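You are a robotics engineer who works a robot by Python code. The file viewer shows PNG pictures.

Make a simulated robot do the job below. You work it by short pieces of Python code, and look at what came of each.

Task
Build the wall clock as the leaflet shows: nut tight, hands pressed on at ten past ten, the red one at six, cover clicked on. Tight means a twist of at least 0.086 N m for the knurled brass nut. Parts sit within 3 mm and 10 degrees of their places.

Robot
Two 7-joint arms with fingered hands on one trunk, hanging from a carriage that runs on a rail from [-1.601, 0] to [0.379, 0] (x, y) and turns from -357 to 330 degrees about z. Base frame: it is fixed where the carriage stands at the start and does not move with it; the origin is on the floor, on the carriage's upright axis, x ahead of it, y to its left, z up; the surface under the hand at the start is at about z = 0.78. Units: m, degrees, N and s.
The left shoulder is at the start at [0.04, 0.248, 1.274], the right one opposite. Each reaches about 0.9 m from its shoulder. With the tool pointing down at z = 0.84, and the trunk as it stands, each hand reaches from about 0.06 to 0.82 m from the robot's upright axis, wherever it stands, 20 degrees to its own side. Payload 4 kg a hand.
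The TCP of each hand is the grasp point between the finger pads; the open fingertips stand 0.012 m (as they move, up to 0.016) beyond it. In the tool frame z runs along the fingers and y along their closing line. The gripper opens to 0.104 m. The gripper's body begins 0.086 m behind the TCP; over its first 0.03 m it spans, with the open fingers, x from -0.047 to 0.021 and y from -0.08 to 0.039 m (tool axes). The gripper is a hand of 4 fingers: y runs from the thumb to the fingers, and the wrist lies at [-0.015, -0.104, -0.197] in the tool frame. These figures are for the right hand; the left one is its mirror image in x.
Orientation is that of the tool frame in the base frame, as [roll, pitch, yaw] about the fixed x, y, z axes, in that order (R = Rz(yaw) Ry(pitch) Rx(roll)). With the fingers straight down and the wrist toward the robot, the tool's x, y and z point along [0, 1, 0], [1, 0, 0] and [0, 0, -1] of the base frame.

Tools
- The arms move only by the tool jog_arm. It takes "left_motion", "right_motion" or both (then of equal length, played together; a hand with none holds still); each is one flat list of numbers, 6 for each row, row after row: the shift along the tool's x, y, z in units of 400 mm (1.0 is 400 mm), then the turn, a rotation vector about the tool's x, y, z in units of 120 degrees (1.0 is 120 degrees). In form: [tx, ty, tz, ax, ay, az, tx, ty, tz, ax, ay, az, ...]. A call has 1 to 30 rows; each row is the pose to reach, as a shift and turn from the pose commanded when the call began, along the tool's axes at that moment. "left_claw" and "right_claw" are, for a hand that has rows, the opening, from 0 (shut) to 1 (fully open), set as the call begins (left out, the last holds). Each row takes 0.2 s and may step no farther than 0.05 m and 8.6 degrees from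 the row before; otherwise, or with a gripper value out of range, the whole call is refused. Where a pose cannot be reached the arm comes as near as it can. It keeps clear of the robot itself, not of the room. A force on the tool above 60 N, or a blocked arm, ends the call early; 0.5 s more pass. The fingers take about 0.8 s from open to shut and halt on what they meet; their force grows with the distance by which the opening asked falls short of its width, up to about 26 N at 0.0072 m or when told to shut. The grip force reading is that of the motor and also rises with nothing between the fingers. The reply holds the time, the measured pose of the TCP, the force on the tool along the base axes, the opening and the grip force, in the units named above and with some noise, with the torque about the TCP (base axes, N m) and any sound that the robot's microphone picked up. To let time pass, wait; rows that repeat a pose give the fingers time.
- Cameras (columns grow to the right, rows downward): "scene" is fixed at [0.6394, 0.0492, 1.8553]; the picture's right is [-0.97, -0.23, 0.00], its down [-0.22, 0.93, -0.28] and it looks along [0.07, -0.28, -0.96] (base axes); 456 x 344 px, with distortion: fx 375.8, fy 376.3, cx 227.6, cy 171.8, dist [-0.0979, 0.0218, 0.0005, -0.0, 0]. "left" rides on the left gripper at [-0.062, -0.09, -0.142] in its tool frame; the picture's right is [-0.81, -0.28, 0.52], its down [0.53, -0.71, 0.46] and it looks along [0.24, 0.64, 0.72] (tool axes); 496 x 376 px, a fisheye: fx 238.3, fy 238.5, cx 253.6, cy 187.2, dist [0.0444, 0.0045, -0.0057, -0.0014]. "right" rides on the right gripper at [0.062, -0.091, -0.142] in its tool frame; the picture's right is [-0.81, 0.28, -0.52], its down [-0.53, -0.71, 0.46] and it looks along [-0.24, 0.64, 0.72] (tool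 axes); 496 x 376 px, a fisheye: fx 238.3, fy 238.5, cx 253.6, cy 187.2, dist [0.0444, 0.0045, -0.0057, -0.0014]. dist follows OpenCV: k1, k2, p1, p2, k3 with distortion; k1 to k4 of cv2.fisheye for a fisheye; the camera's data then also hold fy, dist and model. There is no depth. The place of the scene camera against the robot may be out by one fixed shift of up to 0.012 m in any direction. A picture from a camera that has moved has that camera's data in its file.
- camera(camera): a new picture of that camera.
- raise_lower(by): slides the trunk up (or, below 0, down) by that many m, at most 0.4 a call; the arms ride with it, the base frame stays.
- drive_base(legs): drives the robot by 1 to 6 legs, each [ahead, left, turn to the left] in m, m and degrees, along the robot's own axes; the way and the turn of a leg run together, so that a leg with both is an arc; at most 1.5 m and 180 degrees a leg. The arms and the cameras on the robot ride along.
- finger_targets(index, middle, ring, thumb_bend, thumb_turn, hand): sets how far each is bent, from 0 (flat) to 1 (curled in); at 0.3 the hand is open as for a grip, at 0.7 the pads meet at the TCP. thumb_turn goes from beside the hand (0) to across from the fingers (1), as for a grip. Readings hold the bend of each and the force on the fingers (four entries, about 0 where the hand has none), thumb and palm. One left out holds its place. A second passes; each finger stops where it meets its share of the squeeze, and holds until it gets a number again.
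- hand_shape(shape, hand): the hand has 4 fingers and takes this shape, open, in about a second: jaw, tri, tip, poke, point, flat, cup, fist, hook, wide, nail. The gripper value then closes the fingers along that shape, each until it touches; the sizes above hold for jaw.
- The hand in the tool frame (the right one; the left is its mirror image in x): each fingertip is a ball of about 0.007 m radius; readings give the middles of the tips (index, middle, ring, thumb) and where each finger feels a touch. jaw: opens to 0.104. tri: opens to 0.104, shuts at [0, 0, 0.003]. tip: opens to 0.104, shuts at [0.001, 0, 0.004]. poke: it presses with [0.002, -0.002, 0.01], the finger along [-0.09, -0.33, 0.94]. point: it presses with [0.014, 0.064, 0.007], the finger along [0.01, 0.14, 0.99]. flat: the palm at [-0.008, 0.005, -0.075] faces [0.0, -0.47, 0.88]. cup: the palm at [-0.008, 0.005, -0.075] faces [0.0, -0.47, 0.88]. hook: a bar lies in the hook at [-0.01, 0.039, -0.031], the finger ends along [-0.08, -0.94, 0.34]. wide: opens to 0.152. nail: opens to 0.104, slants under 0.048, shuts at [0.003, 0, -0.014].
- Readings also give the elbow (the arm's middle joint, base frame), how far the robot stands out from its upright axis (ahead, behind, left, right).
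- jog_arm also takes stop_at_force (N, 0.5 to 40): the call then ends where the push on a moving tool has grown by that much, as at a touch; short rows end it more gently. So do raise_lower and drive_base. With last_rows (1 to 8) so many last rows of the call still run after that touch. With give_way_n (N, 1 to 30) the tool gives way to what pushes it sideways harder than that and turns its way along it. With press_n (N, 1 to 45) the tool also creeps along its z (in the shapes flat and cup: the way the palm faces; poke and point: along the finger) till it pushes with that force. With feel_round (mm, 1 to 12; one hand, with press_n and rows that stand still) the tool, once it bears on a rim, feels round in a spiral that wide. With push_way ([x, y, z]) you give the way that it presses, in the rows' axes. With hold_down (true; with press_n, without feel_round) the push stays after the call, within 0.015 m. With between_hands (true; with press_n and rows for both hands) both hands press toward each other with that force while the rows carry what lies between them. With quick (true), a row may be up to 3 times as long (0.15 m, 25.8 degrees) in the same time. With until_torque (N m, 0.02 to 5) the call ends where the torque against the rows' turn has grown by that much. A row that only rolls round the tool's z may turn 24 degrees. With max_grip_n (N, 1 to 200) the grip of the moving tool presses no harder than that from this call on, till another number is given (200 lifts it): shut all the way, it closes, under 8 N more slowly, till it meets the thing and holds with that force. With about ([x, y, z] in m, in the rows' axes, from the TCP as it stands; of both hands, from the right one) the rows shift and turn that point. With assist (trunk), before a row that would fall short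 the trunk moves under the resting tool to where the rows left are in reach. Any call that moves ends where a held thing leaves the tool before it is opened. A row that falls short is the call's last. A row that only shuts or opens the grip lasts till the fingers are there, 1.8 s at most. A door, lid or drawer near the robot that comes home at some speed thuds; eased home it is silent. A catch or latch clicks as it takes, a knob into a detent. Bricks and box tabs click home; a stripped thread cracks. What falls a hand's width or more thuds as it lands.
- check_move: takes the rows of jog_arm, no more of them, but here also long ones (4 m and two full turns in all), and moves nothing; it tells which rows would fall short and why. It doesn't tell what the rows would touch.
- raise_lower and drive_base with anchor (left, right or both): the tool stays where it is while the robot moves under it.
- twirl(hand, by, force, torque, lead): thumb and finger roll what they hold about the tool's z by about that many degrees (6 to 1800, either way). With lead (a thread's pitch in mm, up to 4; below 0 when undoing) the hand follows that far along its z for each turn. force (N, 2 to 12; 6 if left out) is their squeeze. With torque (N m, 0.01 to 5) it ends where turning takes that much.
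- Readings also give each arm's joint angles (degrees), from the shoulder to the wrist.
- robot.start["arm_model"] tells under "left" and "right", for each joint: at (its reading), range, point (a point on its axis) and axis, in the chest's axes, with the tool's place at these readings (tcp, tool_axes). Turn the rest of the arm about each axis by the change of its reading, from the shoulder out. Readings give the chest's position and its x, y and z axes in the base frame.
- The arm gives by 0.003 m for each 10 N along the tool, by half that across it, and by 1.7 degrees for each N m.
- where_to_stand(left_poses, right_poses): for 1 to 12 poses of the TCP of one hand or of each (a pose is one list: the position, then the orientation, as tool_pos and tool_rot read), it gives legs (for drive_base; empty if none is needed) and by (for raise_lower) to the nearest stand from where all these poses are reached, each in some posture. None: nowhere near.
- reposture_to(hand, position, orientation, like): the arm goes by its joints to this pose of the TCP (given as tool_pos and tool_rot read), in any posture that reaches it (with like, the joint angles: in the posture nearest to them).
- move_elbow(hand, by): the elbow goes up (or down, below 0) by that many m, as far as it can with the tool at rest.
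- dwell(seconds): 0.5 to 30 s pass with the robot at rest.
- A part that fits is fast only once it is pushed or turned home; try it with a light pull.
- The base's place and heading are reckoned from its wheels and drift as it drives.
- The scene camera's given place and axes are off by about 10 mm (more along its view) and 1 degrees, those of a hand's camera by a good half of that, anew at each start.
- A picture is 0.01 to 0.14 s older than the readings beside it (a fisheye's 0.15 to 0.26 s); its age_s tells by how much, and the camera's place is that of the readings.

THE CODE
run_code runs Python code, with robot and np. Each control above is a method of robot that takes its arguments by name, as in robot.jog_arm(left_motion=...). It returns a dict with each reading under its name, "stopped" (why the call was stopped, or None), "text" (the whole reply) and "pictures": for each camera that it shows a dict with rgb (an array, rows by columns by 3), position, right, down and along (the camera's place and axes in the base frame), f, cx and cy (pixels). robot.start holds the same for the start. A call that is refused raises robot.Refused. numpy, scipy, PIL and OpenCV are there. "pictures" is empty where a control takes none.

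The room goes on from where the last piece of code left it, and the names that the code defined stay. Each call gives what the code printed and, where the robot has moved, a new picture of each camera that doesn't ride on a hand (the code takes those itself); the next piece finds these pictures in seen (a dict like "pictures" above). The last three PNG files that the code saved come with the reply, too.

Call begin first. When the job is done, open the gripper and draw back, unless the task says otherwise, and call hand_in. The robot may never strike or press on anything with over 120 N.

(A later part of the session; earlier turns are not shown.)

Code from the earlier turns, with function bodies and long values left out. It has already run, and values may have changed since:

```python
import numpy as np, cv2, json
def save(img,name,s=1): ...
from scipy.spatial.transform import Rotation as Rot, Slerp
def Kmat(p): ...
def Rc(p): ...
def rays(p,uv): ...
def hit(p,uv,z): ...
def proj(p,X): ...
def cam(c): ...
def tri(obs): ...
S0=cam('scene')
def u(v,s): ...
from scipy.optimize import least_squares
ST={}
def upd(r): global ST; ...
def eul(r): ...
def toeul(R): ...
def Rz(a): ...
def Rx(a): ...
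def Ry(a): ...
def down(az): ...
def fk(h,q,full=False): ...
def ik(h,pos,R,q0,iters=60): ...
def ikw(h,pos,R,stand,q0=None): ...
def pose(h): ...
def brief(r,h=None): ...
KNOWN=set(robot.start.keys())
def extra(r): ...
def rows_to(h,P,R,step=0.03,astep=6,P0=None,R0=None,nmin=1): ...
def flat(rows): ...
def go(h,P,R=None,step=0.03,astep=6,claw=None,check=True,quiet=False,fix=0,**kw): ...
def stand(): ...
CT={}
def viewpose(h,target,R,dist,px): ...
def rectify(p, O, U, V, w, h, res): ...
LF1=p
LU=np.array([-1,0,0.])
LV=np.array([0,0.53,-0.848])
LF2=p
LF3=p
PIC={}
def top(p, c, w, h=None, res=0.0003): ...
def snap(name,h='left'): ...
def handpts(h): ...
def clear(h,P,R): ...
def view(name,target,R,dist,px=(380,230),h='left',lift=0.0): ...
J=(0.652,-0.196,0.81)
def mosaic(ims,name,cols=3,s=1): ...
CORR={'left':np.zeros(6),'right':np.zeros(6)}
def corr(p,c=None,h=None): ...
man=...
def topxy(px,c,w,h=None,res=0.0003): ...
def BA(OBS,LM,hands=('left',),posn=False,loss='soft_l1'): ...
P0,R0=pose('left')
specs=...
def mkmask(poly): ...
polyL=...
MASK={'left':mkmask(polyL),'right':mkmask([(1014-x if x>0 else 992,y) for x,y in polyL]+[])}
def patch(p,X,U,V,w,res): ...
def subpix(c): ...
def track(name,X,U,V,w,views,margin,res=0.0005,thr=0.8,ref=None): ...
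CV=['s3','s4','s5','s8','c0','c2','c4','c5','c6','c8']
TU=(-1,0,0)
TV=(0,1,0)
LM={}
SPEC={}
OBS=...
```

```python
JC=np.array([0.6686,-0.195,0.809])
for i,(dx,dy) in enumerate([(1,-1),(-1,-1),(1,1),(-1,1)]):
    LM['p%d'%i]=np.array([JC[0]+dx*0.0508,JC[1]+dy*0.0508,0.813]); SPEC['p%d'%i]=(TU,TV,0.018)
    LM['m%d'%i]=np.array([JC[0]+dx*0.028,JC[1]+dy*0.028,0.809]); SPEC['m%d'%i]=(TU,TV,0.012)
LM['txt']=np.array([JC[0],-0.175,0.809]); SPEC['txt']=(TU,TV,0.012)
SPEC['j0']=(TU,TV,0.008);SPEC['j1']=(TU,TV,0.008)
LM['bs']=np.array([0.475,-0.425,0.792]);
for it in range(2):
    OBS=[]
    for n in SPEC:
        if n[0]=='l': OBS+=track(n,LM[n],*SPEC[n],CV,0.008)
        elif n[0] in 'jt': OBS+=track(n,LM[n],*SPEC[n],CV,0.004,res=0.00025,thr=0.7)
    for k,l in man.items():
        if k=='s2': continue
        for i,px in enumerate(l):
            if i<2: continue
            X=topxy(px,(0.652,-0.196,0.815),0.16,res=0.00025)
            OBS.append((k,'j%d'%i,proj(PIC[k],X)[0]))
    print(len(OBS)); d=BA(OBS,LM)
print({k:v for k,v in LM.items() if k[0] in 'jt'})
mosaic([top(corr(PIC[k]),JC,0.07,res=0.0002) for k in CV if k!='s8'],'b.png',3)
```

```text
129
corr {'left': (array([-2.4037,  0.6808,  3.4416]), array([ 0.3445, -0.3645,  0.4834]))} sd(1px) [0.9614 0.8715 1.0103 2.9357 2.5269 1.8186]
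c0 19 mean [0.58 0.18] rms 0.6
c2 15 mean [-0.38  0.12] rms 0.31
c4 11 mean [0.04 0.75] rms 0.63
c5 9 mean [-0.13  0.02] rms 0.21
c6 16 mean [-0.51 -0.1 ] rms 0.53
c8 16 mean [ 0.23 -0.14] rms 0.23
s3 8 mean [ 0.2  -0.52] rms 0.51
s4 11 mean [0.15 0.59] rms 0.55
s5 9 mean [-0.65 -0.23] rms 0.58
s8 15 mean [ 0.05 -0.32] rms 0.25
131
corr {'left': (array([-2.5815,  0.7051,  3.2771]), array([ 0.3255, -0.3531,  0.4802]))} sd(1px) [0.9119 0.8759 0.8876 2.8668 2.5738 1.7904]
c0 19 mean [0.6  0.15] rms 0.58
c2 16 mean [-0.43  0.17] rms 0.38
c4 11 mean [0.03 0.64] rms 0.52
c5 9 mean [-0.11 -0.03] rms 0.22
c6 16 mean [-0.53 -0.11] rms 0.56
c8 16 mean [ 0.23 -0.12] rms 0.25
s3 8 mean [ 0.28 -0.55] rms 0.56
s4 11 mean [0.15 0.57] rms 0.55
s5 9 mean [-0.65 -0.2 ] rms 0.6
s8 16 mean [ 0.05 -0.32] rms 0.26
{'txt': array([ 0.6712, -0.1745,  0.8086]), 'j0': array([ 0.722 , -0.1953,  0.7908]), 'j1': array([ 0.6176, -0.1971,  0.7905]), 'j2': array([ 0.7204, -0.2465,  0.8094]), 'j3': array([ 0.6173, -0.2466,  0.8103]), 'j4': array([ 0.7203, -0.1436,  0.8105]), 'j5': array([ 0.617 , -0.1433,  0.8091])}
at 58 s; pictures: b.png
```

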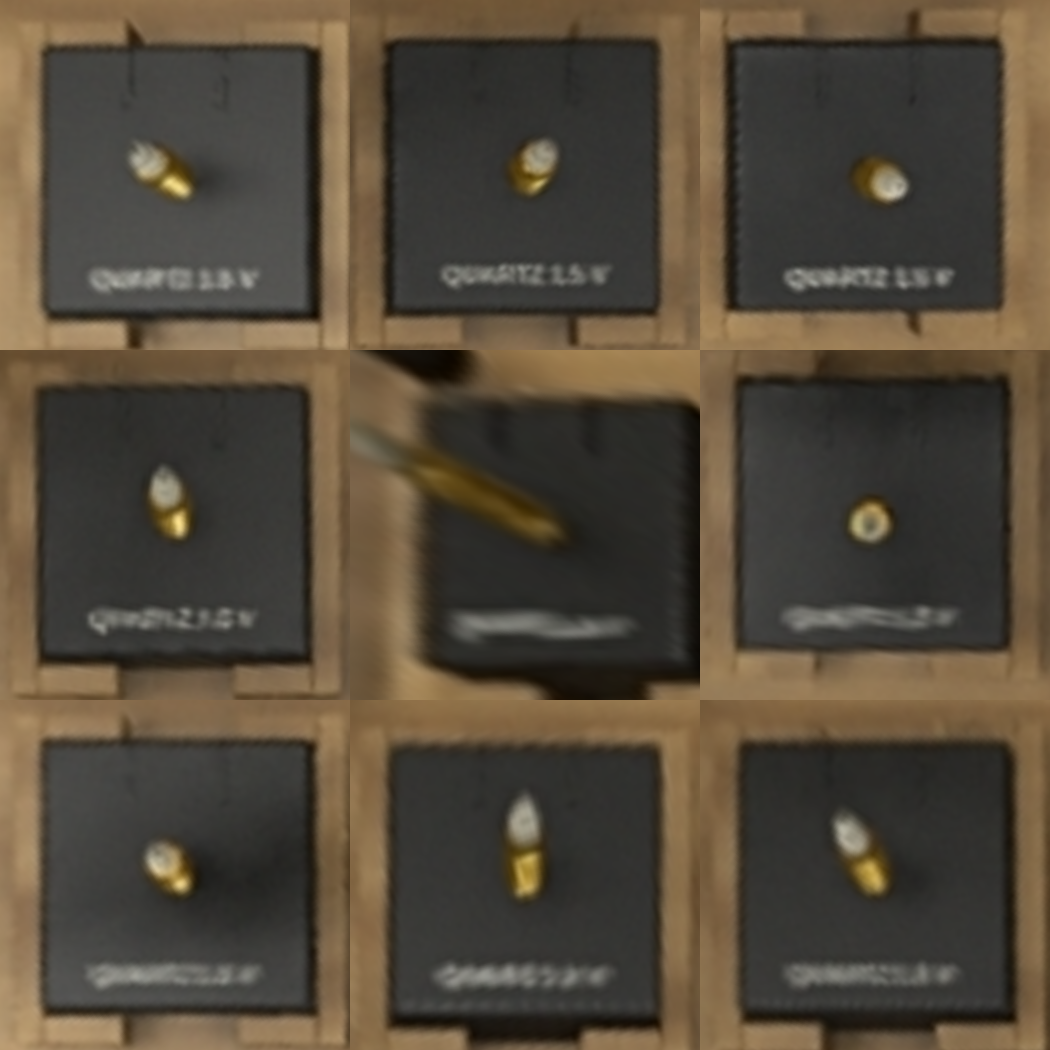

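```python
def grid(im,c,U,V,w,h,res,step=0.005,lab=(0,1),col=(0,255,255)):
    im=im.copy(); U=np.array(U,float);V=np.array(V,float);c=np.array(c,float)
    for ax,D,size in((0,U,w),(1,V,h)):
        k=int(np.argmax(abs(D))); al=abs(abs(D[k])-1)<1e-6
        c0=c[k] if al else 0; sg=np.sign(D[k]) if al else 1
        for val in np.arange(np.ceil((c0-size/2)/step),np.floor((c0+size/2)/step)+1)*step:
            px=int(round(((val-c0)*sg+size/2)/res-.5))
            if ax==0:
                cv2.line(im,(px,0),(px,10),col,1); cv2.line(im,(px,im.shape[0]-10),(px,im.shape[0]),col,1)
                if round(val/step)%2==0: cv2.putText(im,'%d'%round(val*1000),(px-14,22),0,0.38,col,1,cv2.LINE_AA)
            else:
                cv2.line(im,(0,px),(10,px),col,1); cv2.line(im,(im.shape[1]-10,px),(im.shape[1],px),col,1)
                if round(val/step)%2==0: cv2.putText(im,'%d'%round(val*1000),(12,px+4),0,0.38,col,1,cv2.LINE_AA)
    return im
def topg(p,c,w,h=None,res=0.0002,step=0.005,gam=1):
    h=h or w; im=top(p,c,w,h,res)
    if gam!=1: im=(255*(im/255.)**gam).astype(np.uint8)
    return grid(im,c,TU,TV,w,h,res,step)
def side(p,c,w,h,res=0.0001,step=0.005,gam=1):
    d=np.array(c)-p['position']; d[2]=0; d/=np.linalg.norm(d); U=np.cross(d,[0,0,1]); V=(0,0,-1)
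    im=rectify(p,c,U,V,w,h,res)
    if gam!=1: im=(255*(im/255.)**gam).astype(np.uint8)
    return grid(im,c,U,V,w,h,res,step)
def snap(name,h='left'):
    p=cam(h); p['tool']=pose(h); p['hand']=h; p=corr(p); PIC[name]=p; return p
for k in PIC: PIC[k]=corr(PIC[k])
SH=np.array([0.6687,-0.1955,0.809])
mosaic([side(PIC[k],SH+[0,0,0.015],0.04,0.06,gam=0.7) for k in ['c2','c6','c8']],'a.png',3)
mosaic([topg(PIC[k],(0.58,-0.385,0.797),0.2,0.14,res=0.00028) for k in ['s8','c0','c4','c8']],'b.png',2)
```

```text
at 58 s; pictures: a.png, b.png
```

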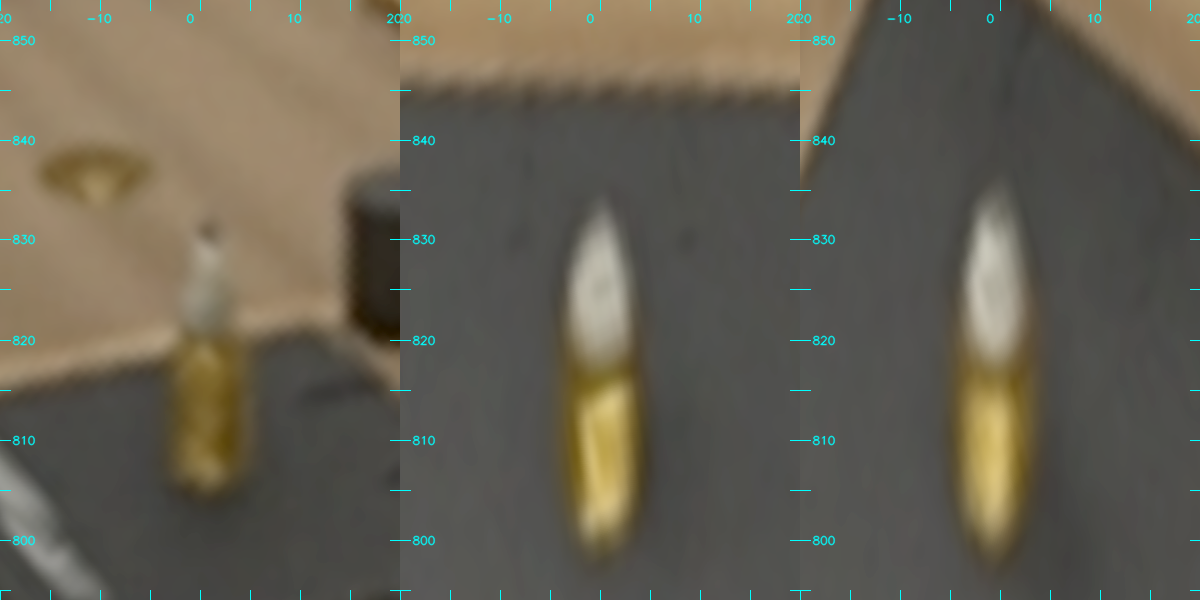

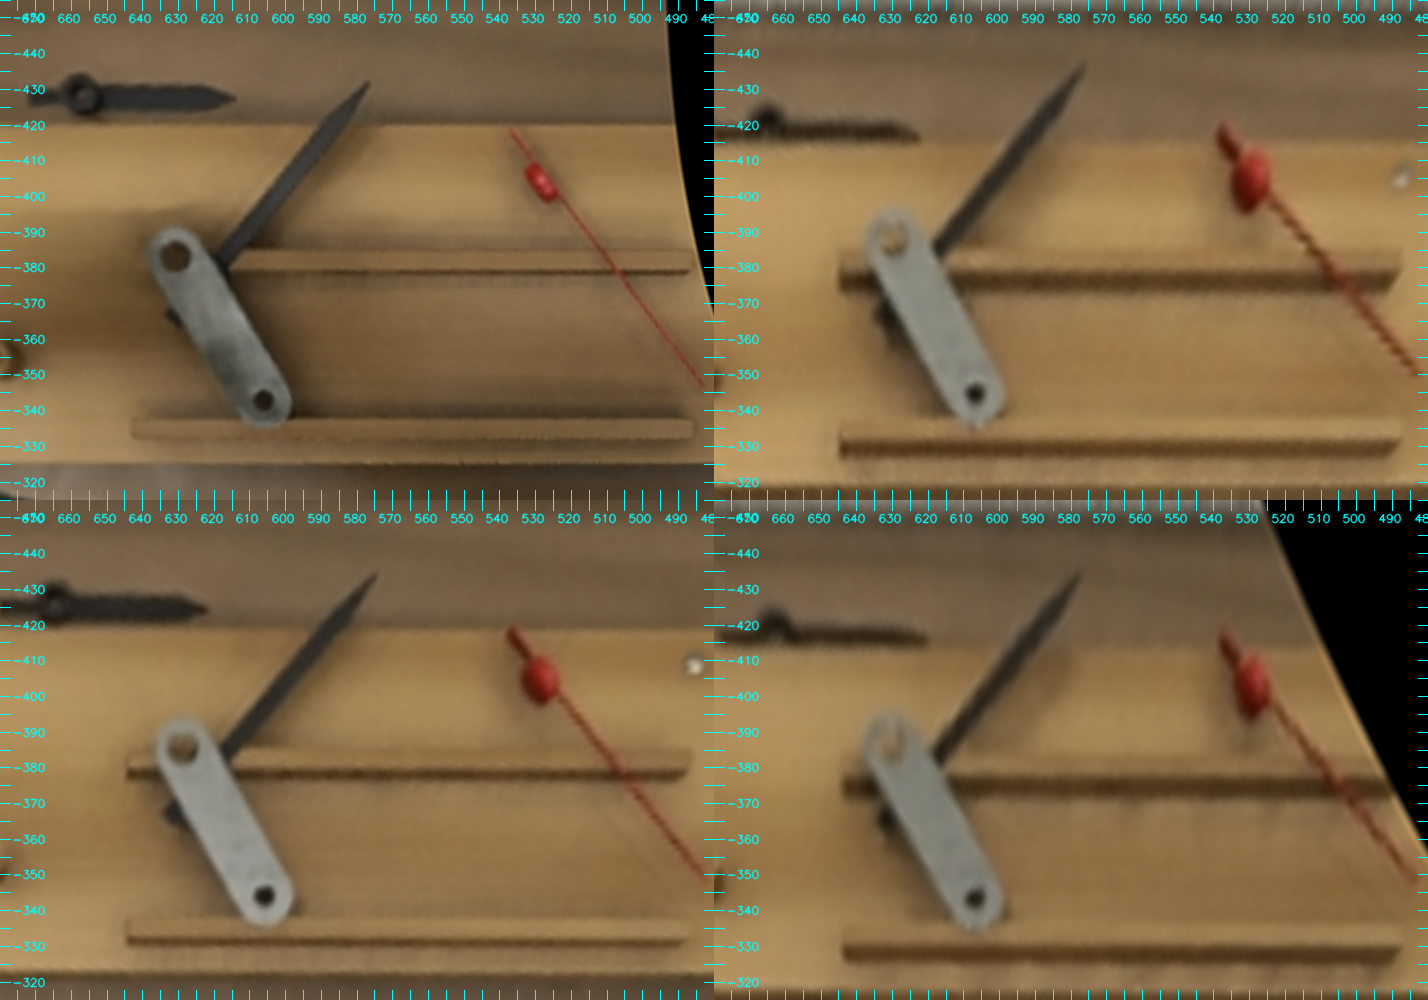

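```python
go('left',(0.70,-0.27,0.90),down(-70),quiet=True)
r=upd(robot.hand_shape(shape='nail',hand='left')); print(r['text'])
def claw(h,v,n=3,**kw):
    return upd(robot.jog_arm(**{h+'_motion':[0.]*6*n,h+'_claw':float(v)},**kw))
ims=[]
for v in [0.6,0.45,0.3,0.2,0.1,0.05,0.0]:
    r=claw('left',v,4); ft=np.array(r['left_fingertips'])
    print(v,r['left_grip_width'],r['left_bend'],ft[0],ft[3],'mid',ft[1],'ring',ft[2],r['left_finger_force'])
    p=snap('n%g'%v); ims.append(p['rgb'][110:350,130:370])
mosaic(ims,'a.png',4,1.6)
save(p['rgb'],'b.png',2)
```

```text
t: 60.4
left_tool_pos: [0.7022, -0.2697, 0.8981]
left_tool_rot: [179.9, 0.1, 20.1]
left_contact_force: [0.0, 0.3, 0.4]
left_ft_torque: [0.0, -0.01, -0.01]
left_grip_width: 0.0976
left_finger_force: 0.0
left_shape: nail
left_bend: [0.31, 0.9, 0.93, 0.3, 0.97]
left_finger forces: [0.1, 0.1, 0.0, 0.0, 0.1, 0.0]
left_fingertips: [[-0.0008, 0.0579, 0.0025], [0.0087, -0.0031, -0.043], [0.0253, -0.0073, -0.0519], [-0.0004, -0.0595, 0.0015]]
left_joint angles: [4.9, 14.9, -38.6, 106.6, 7.2, -64.4, 12.9]
left_elbow: [0.6211, 0.1789, 1.063]
right_tool_pos: [0.299, -0.5, 1.0605]
right_tool_rot: [179.9, 0.2, 90.0]
right_contact_force: [0.1, 0.0, 1.2]
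right_ft_torque: [0.01, 0.0, -0.02]
right_grip_width: 0.1037
right_finger_force: 0.0
right_shape: jaw
right_bend: [0.3, 0.3, 0.3, 0.3, 0.97]
right_finger forces: [0.0, 0.0, 0.1, 0.0, 0.1, 0.0]
right_fingertips: [[0.0064, 0.0575, 0.0024], [-0.0103, 0.0587, 0.004], [-0.0275, 0.0592, -0.0002], [0.0001, -0.06, 0.0024]]
right_joint angles: [6.0, 129.7, -58.6, 133.8, 25.6, 14.9, 49.5]
right_elbow: [0.0477, -0.418, 1.5626]
trunk travel left (down, up): [-0.496, 0.267]
robot x, y, heading: [0.3534, 0.0013, -40.1]
stands out: [0.504, 0.094, 0.385, 0.589]
chest position: [0.3511, -0.0008, 1.3752]
chest axes: [[0.7641, -0.6451, 0.0], [0.6451, 0.7641, 0.0], [0.0, 0.0, 1.0]]
0.6 0.0622 [0.49, 0.93, 0.95, 0.38, 1.0] [ 0.0002  0.0382 -0.0034] [-0.0005 -0.0394 -0.0035] mid [ 0.0083 -0.004  -0.0471] ring [ 0.0256 -0.0071 -0.0551] 0.0
0.45 0.0454 [0.6, 0.93, 0.95, 0.4, 1.0] [-0.0009  0.0304 -0.014 ] [-0.0009 -0.0309 -0.0142] mid [ 0.0083 -0.004  -0.0471] ring [ 0.0256 -0.0071 -0.0551] 0.1
0.3 0.0309 [0.7, 0.93, 0.95, 0.5, 1.0] [-0.0022  0.0231 -0.0145] [-0.0018 -0.0241 -0.0151] mid [ 0.0083 -0.004  -0.0471] ring [ 0.0256 -0.0071 -0.0551] 0.0
0.2 0.0209 [0.72, 0.93, 0.95, 0.5, 1.0] [-0.0029  0.0184 -0.0144] [-0.0018 -0.0184 -0.0147] mid [ 0.0083 -0.004  -0.0471] ring [ 0.0256 -0.0071 -0.0551] 0.1
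0.1 0.01 [0.74, 0.93, 0.95, 0.5, 1.0] [-0.0026  0.0123 -0.0144] [-0.003  -0.013  -0.0147] mid [ 0.0083 -0.004  -0.0471] ring [ 0.0249 -0.0072 -0.0559] 0.1
0.05 0.0037 [0.75, 0.93, 0.95, 0.5, 1.0] [-0.0039  0.0099 -0.0133] [-0.0016 -0.0101 -0.0147] mid [ 0.0083 -0.004  -0.0471] ring [ 0.0254 -0.0069 -0.0555] 0.1
0.0 0.0001 [0.76, 0.97, 0.99, 0.53, 1.0] [-0.0044  0.0038 -0.0139] [-0.0022 -0.0051 -0.0151] mid [ 0.008  -0.0042 -0.0542] ring [ 0.0249 -0.0078 -0.0618] 25.9
at 72 s; pictures: scene, a.png, b.png
```

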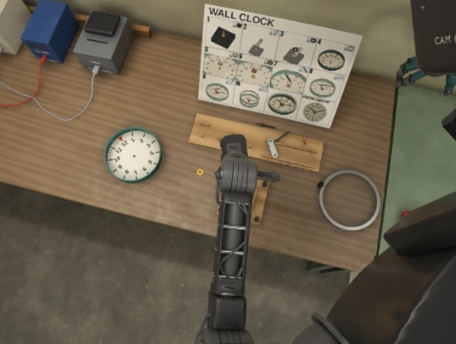

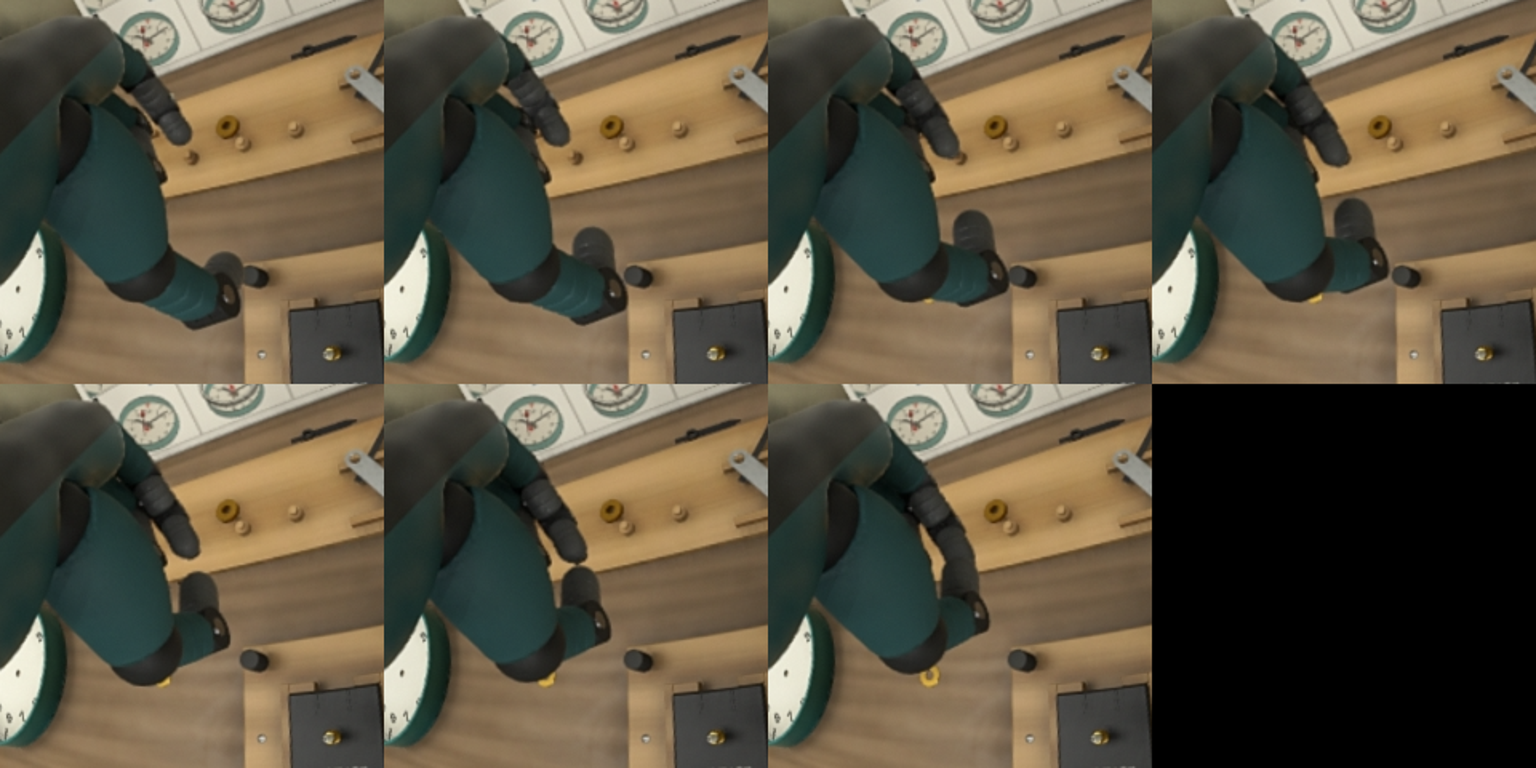

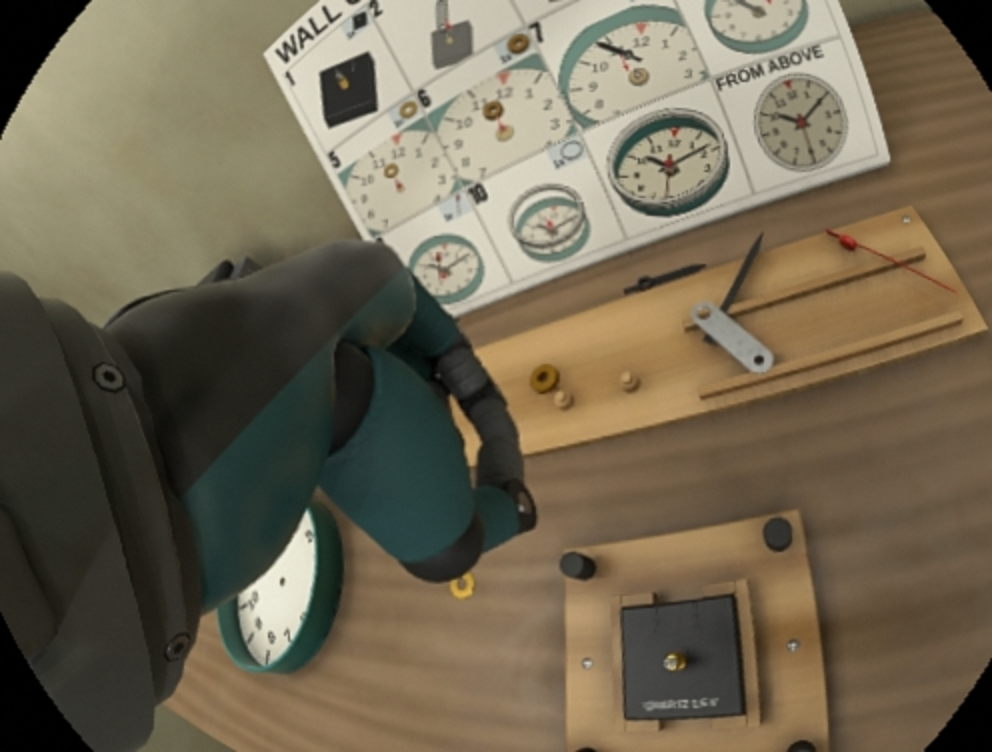

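```python
r=upd(robot.hand_shape(shape='jaw',hand='left'))
view('d1',(0.81,-0.24,0.783),down(-70),0.22)
view('d2',(0.745,-0.37,0.79),down(-60),0.22)
view('d3',(1.015,-0.24,0.79),down(-50),0.29,(385,220))
mosaic([PIC[k]['rgb'] for k in ['d1','d2','d3'] if k in PIC],'a.png',3)
mosaic([topg(PIC['d1'],(0.81,-0.24,0.783),0.06,res=0.00012),topg(PIC['d2'],(0.745,-0.37,0.792),0.06,res=0.00012),topg(PIC['d1'],(0.745,-0.37,0.792),0.06,res=0.00012)],'b.png',3)
```

```text
d1 [ 0.8987 -0.2349  0.8493] (0.047, 0.265) 0.0 49
d2 [ 0.8315 -0.3496  0.8563] (0.054, 0.063) 0.0 34
d3 [ 1.0936 -0.173   0.9196] (0.118, 1) 0.0 55
at 80 s; pictures: scene, a.png, b.png
```

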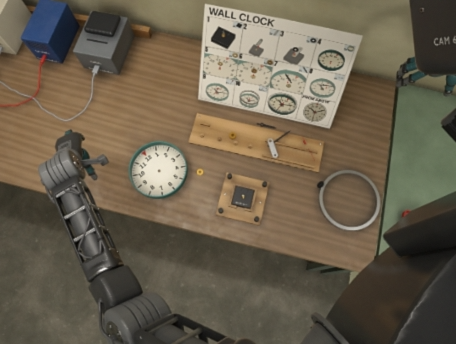

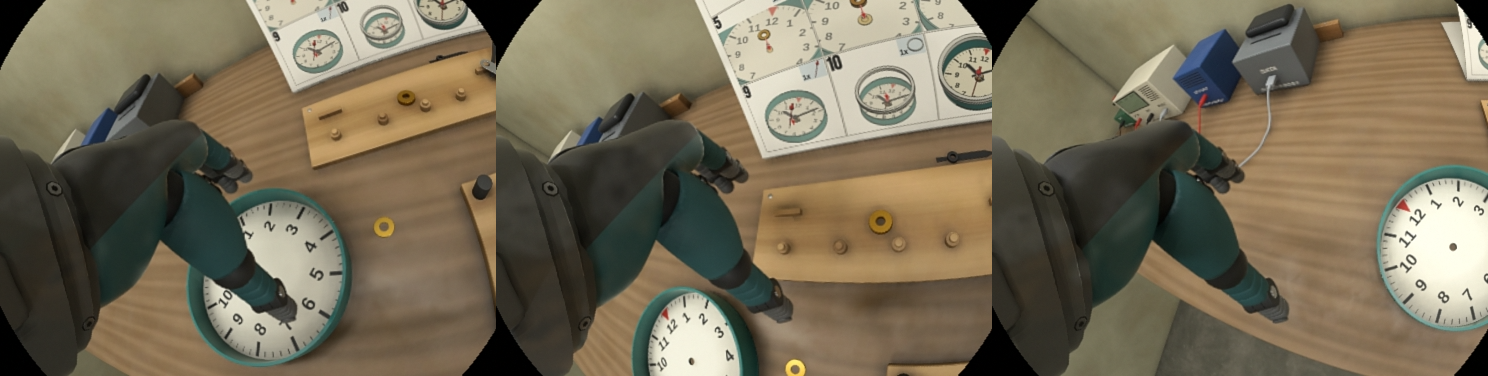

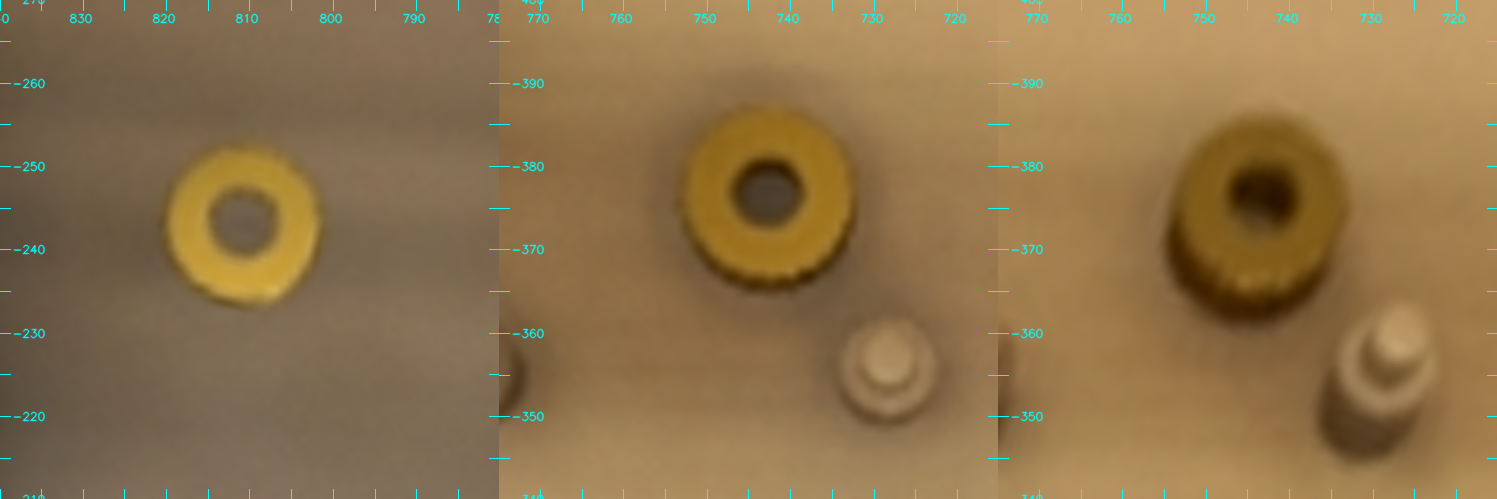

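```python
LOG=[]
def upd(r):
    for k,v in r.items():
        if k not in('pictures',): ST[k]=v
    if 't' in r:
        LOG.append({k:v for k,v in r.items() if k!='pictures'})
        for l in r['text'].split('\n'):
            k=l.split(':')[0]
            if k not in KNOWN and l.strip() and 'joints allow' not in l: print('   >> [t=%s]'%r['t'],l)
    return r
def extra(r): pass
S1=cam('scene')
print(hit(S0,(133.7,155.7),0.79),hit(S1,(159,170),0.79))
mosaic([S0['rgb'],S1['rgb'],cv2.absdiff(S0['rgb'],S1['rgb'])],'a.png',2,1.5)
mosaic([PIC['n0']['rgb'],PIC['d1']['rgb']],'b.png',2,1.5)
mosaic([topg(PIC[k],(0.96,-0.225,0.785),0.3,0.22,res=0.0005,step=0.02) for k in ['c6','d1','d2','d3']],'c.png',2)
r=upd(robot.dwell(seconds=1)); brief(r)
```

```text
[ 0.9987 -0.2403  0.79  ] [ 0.9113 -0.2148  0.79  ]
   >> [t=81.4] left_mean force: [0.16, 0.16, 0.09]
   >> [t=81.4] right_mean force: [0.0, 0.34, -0.02]
t 81.4 stopped: None
  left pos [1.0928, -0.1725, 0.9204] rot [-180.0, -0.1, 39.8] F [-1.0, 0.4, -0.5] T [0.01, -0.01, 0.0] w 0.0987 gf 0.1 q [35.1, 30.1, -26.7, 62.4, 41.2, -51.0, -4.4]
  right pos [0.299, -0.5, 1.0605] rot [179.9, 0.2, 90.0] F [0.5, -0.7, -0.3] T [-0.01, 0.0, 0.01] w 0.1037 gf 0.0 q [6.1, 129.9, -58.5, 133.9, 25.7, 15.0, 49.5]
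at 81 s; pictures: scene, a.png, b.png, c.png
```

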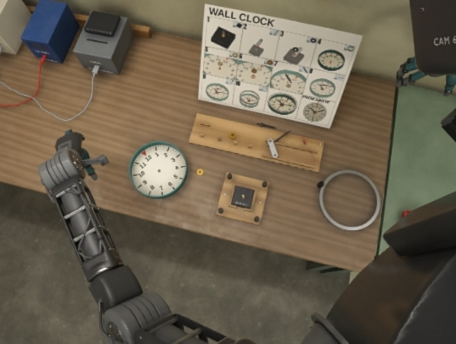

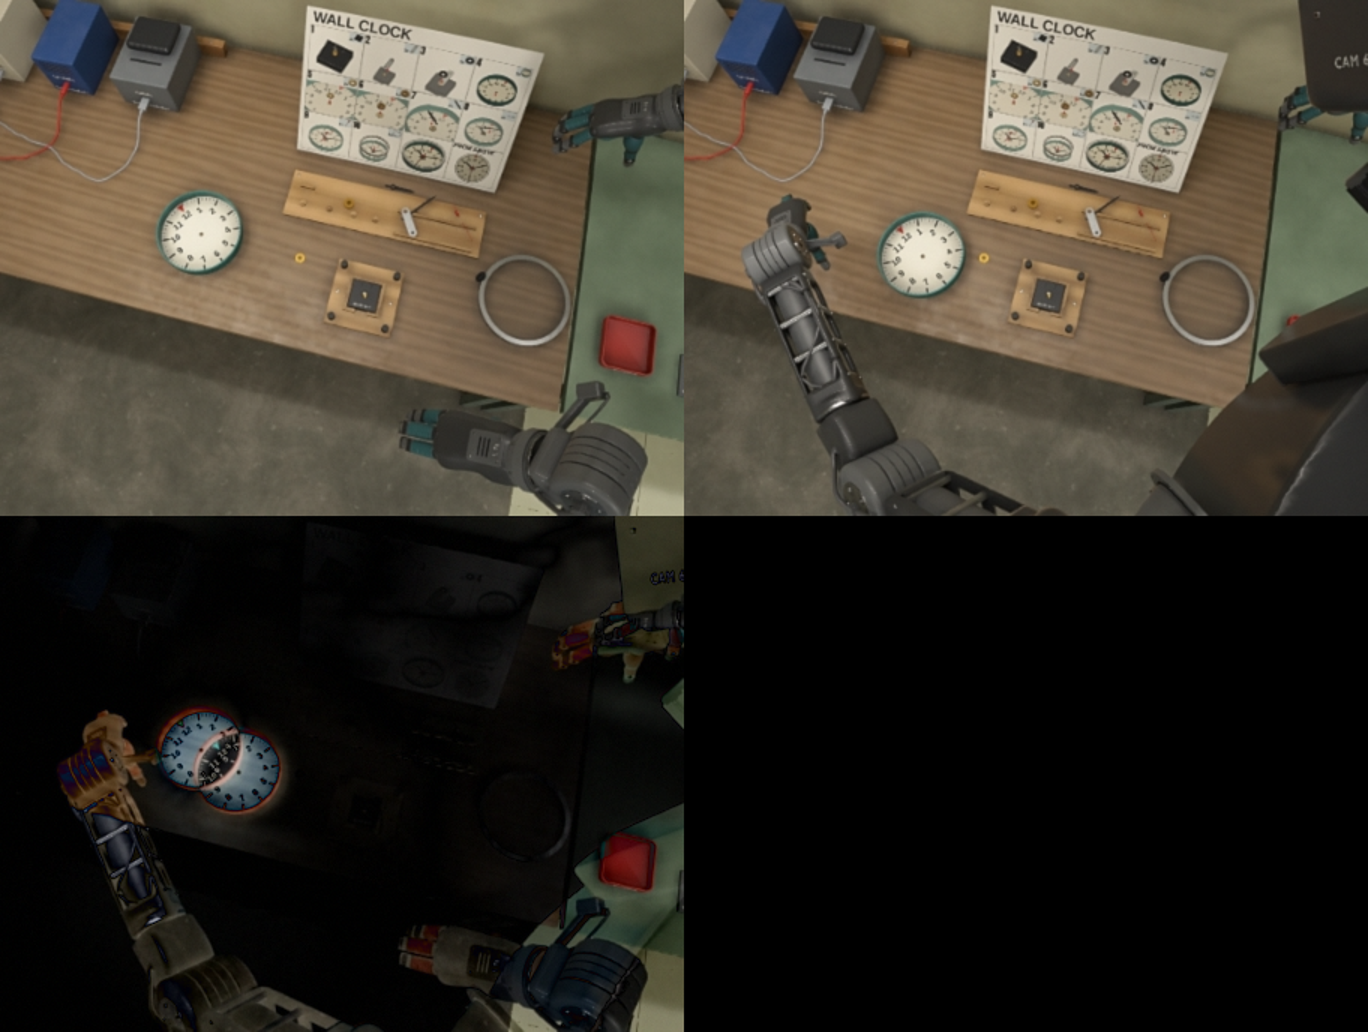

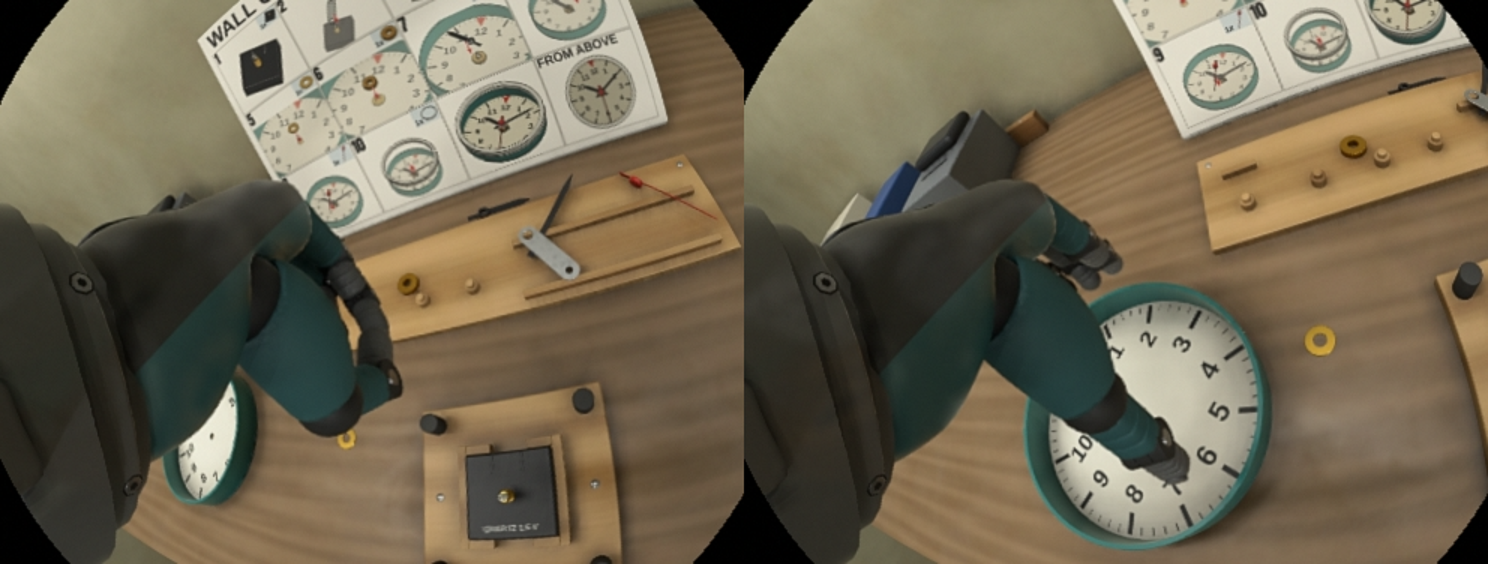

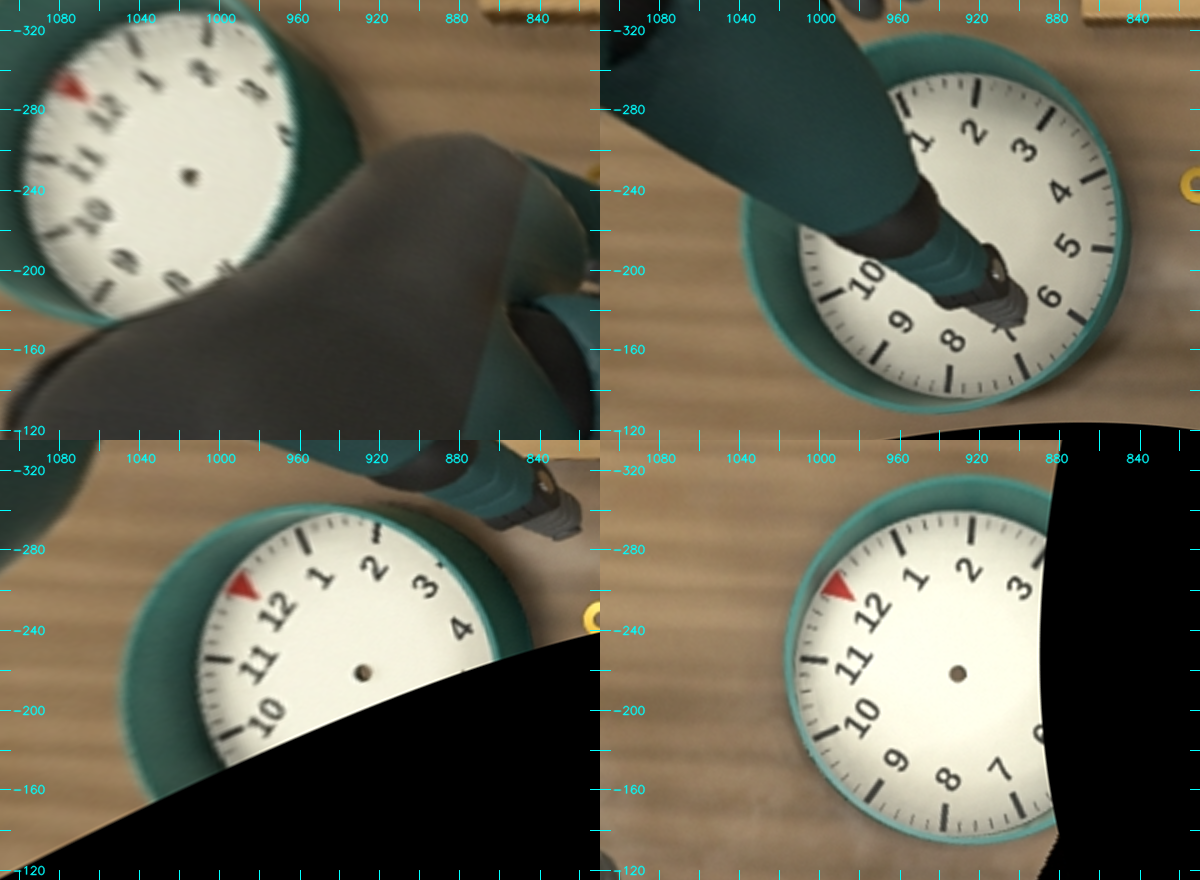

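```python
KNOWN|={'left_mean force','right_mean force'}
def tryview(target,R,dist,px,h):
    P,d=viewpose(h,target,R,dist,px); c=clear(h,P,R)
    q,e,m,el=ikw(h,P,R,stand(),ST[h+'_joint angles'])
    q2,e2,m2,el2=ikw(h,P,R,stand())
    print(P,c,np.round(q),round(e,4),round(m),el,'|',np.round(q2),round(e2,4),round(m2))
for az in [-60,-30,0,30,60]:
    print(az); tryview(SH,down(az),0.24,(125,230),'right'); tryview((0.45,-0.285,0.79),down(az),0.23,(125,230),'right')
```

```text
-60
[ 0.6024 -0.2611  0.8957] (0.094, 0.147) [  9.  20. -62. 113. -20. -95.  81.] 0.0 20 [ 0.2158 -0.3213  1.0656] | [-11.   5. -43. 113. -37. -84.  61.] 0.0 28
[ 0.3861 -0.3526  0.8671] (0.065, 0.071) [ 10.  66. -80. 133. -17. -78. 109.] 0.0 11 [ 0.0644 -0.4556  1.2199] | [-39.  43. -25. 133. -24. -66.  77.] 0.0 11
-30
[ 0.6441 -0.2855  0.8957] (0.094, 0.137) [ 13.  26. -58. 112.  -4. -73.  54.] 0.0 32 [ 0.2122 -0.3594  1.0815] | [  0.  16. -44. 112. -11. -71.  39.] 0.0 32
[ 0.4285 -0.3755  0.8671] (0.065, 0.046) [ 15.  72. -77. 129. -11. -50.  84.] 0.0 15 [ 0.0613 -0.47    1.2491] | [-30.  54. -26. 129.  -4. -47.  52.] 0.0 15
0
[ 0.6924 -0.2857  0.8957] (0.094, 0.162) [ 18.  23. -53. 103.  19. -59.  16.] 0.0 41 [ 0.242  -0.3692  1.087 ] | [ 15.  21. -49. 103.  18. -61.  12.] 0.0 41
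[ 0.4766 -0.3741  0.8671] (0.065, 0.072) [ -1.  64. -47. 121.  25. -34.  21.] 0.0 23 [ 0.0543 -0.4408  1.2087] | [-11.  59. -36. 121.  29. -37.  12.] 0.0 23
30
[ 0.7343 -0.2618  0.8957] (0.094, 0.184) [-66. 147.  41. 104.  14. -12.  84.] 0.3064 0 [ 0.3246 -0.5105  1.4677] | [ 31.  19. -59.  89.  48. -55. -20.] 0.0 42
[ 0.5176 -0.3489  0.8671] (0.065, 0.095) [-66. 145.  19. 117. -48. -16. 126.] 0.1607 0 [ 0.3078 -0.5187  1.4579] | [ 11.  56. -52. 113.  61. -41. -31.] 0.0 31
60
[ 0.7587 -0.2201  0.8957] (0.094, 0.198) [-66. 147.  41.  95.  -8.  11.  88.] 0.356 0 [ 0.3247 -0.5105  1.4678] | [ 44.  11. -69.  73.  73. -60. -54.] 0.0 34
[ 0.5405 -0.3065  0.8671] (0.065, 0.109) [-66. 147.  26. 111.  22.   8.  38.] 0.189 0 [ 0.3197 -0.5139  1.4621] | [ 25.  48. -63. 106.  77. -55. -61.] 0.0 38
at 81 s; pictures: none, as the robot has not moved
```

```python
go('right',(0.42,-0.38,1.0),down(0))
r=upd(robot.move_elbow(hand='right',by=-0.3)); brief(r,'right'); print(ST['right_elbow'])
RP=(125,230)
view('r0',(0.45,-0.285,0.79),down(0),0.23,RP,'right')
print(ST['right_joint angles'],ST['right_elbow'])
save(PIC['r0']['rgb'],'a.png',2)
```

```text
t 83.3 stopped: None
  right pos [0.4189, -0.381, 0.9989] rot [-179.9, 0.0, 90.0] F [-0.7, 0.2, -0.5] T [0.02, -0.01, 0.01] w 0.1037 gf 0.0 q [-4.3, 96.7, -40.4, 144.0, 26.5, -27.6, 42.9]
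   >> [t=86.9] right hand out of reach, approached as far as the arm can: row 1
t 86.9 stopped: None
  right pos [0.4188, -0.381, 0.9989] rot [-179.9, -0.5, 89.9] F [-0.9, -0.5, -0.1] T [0.02, 0.03, 0.0] w 0.1037 gf 0.0 q [104.8, 97.7, -146.3, 143.7, 38.7, -33.4, 23.8]
[-0.0036, -0.4482, 1.3421]
r0 [ 0.4766 -0.3741  0.8671] (0.065, 0.072) 0.0 23
[63.8, 66.5, -120.9, 121.6, 0.1, -29.0, 68.5] [0.1372, -0.5175, 1.2923]
at 89 s; pictures: scene, a.png
```

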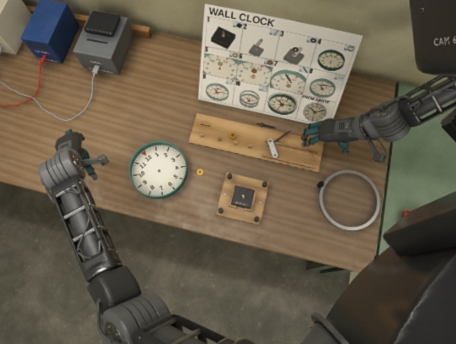

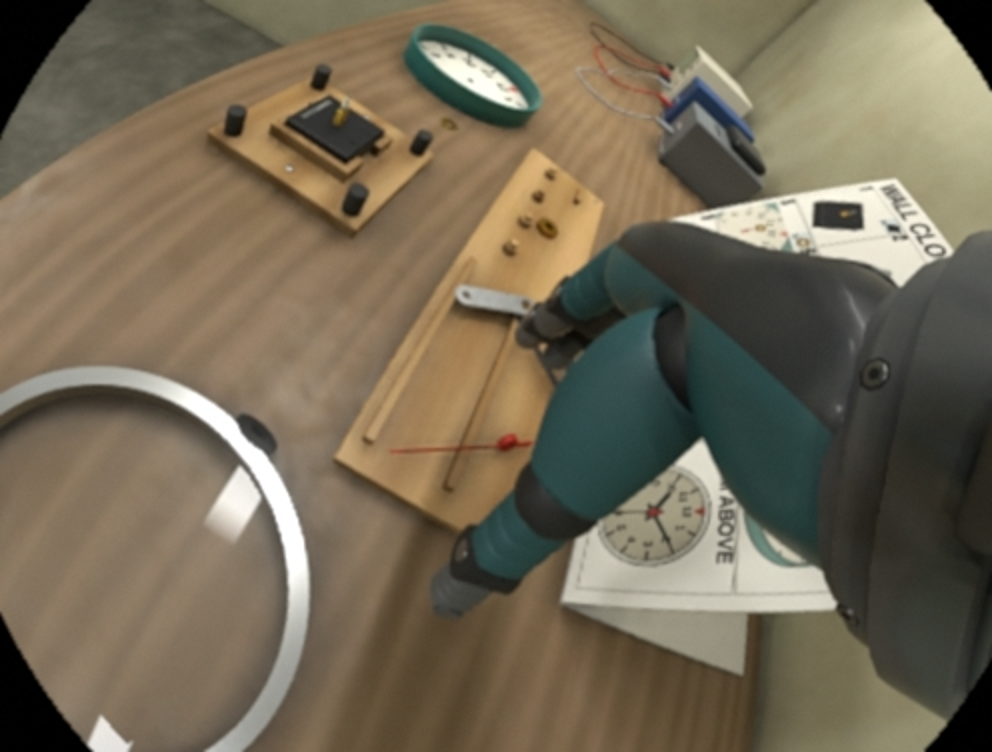

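```python
go('right',(0.60,-0.28,0.92),down(-10))
r=upd(robot.move_elbow(hand='right',by=-0.1)); print(ST['right_joint angles'],ST['right_elbow'])
specs=[(0,0,0,0.24,(125,230)),(-50,0,0,0.24,(125,230)),(40,0,0,0.24,(125,230)),(10,20,0,0.25,(150,250)),(-10,-20,-20,0.26,(150,180)),(0,10,25,0.26,(170,200)),(-30,10,-20,0.26,(130,200))]
for i,(az,a,b,dist,px) in enumerate(specs):
    view('rc%d'%i,SH,down(az)@Rx(a)@Ry(b),dist,px,'right')
    print(ST['right_joint angles'],ST['right_elbow'])
mosaic([PIC['rc%d'%i]['rgb'] for i in range(9) if 'rc%d'%i in PIC],'a.png')
```

```text
t 90.5 stopped: None
  right pos [0.6003, -0.2793, 0.923] rot [-179.8, 0.0, 80.0] F [-0.3, -1.2, 0.2] T [0.03, -0.01, -0.01] w 0.1037 gf 0.1 q [64.0, 42.2, -110.3, 122.7, 13.3, -57.6, 77.5]
[30.8, 43.7, -75.8, 122.7, 11.8, -62.4, 52.0] [0.197, -0.459, 1.1581]
rc0 [ 0.6924 -0.2857  0.8957] (0.094, 0.162) 0.0 41
[38.9, 31.7, -77.2, 102.7, 23.8, -52.1, 36.8] [0.2719, -0.448, 1.153]
rc1 [ 0.6148 -0.2717  0.8957] (0.094, 0.139) 0.0 28
[20.4, 26.7, -71.1, 113.8, -8.9, -89.3, 81.5] [0.2305, -0.3799, 1.0941]
rc2 [ 0.7449 -0.2494  0.8957] (0.094, 0.186) 0.0 44
[55.4, 21.5, -89.2, 83.6, 71.8, -39.6, -21.5] [0.3626, -0.4498, 1.198]
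rc3 [ 0.7348 -0.2446  0.8935] (0.068, 0.193) 0.0 35
[57.2, 12.3, -90.2, 81.1, 51.9, -63.2, 23.9] [0.4038, -0.4181, 1.1977]
rc4 [ 0.588  -0.2459  0.9011] (0.077, 0.208) 0.0 25
[36.8, 34.8, -105.0, 119.1, -32.9, -80.9, 76.5] [0.2443, -0.4435, 1.1429]
rc5 [ 0.6474 -0.2944  0.8637] (0.036, 0.127) 0.0 51
[68.2, 34.8, -114.2, 93.2, 76.2, -21.7, 31.6] [0.3121, -0.5077, 1.255]
rc6 [ 0.6472 -0.2589  0.9329] (0.118, 0.178) 0.0 21
[70.0, 14.2, -109.5, 105.6, 35.6, -90.1, 84.7] [0.417, -0.4508, 1.2538]
at 111 s; pictures: scene, a.png
```

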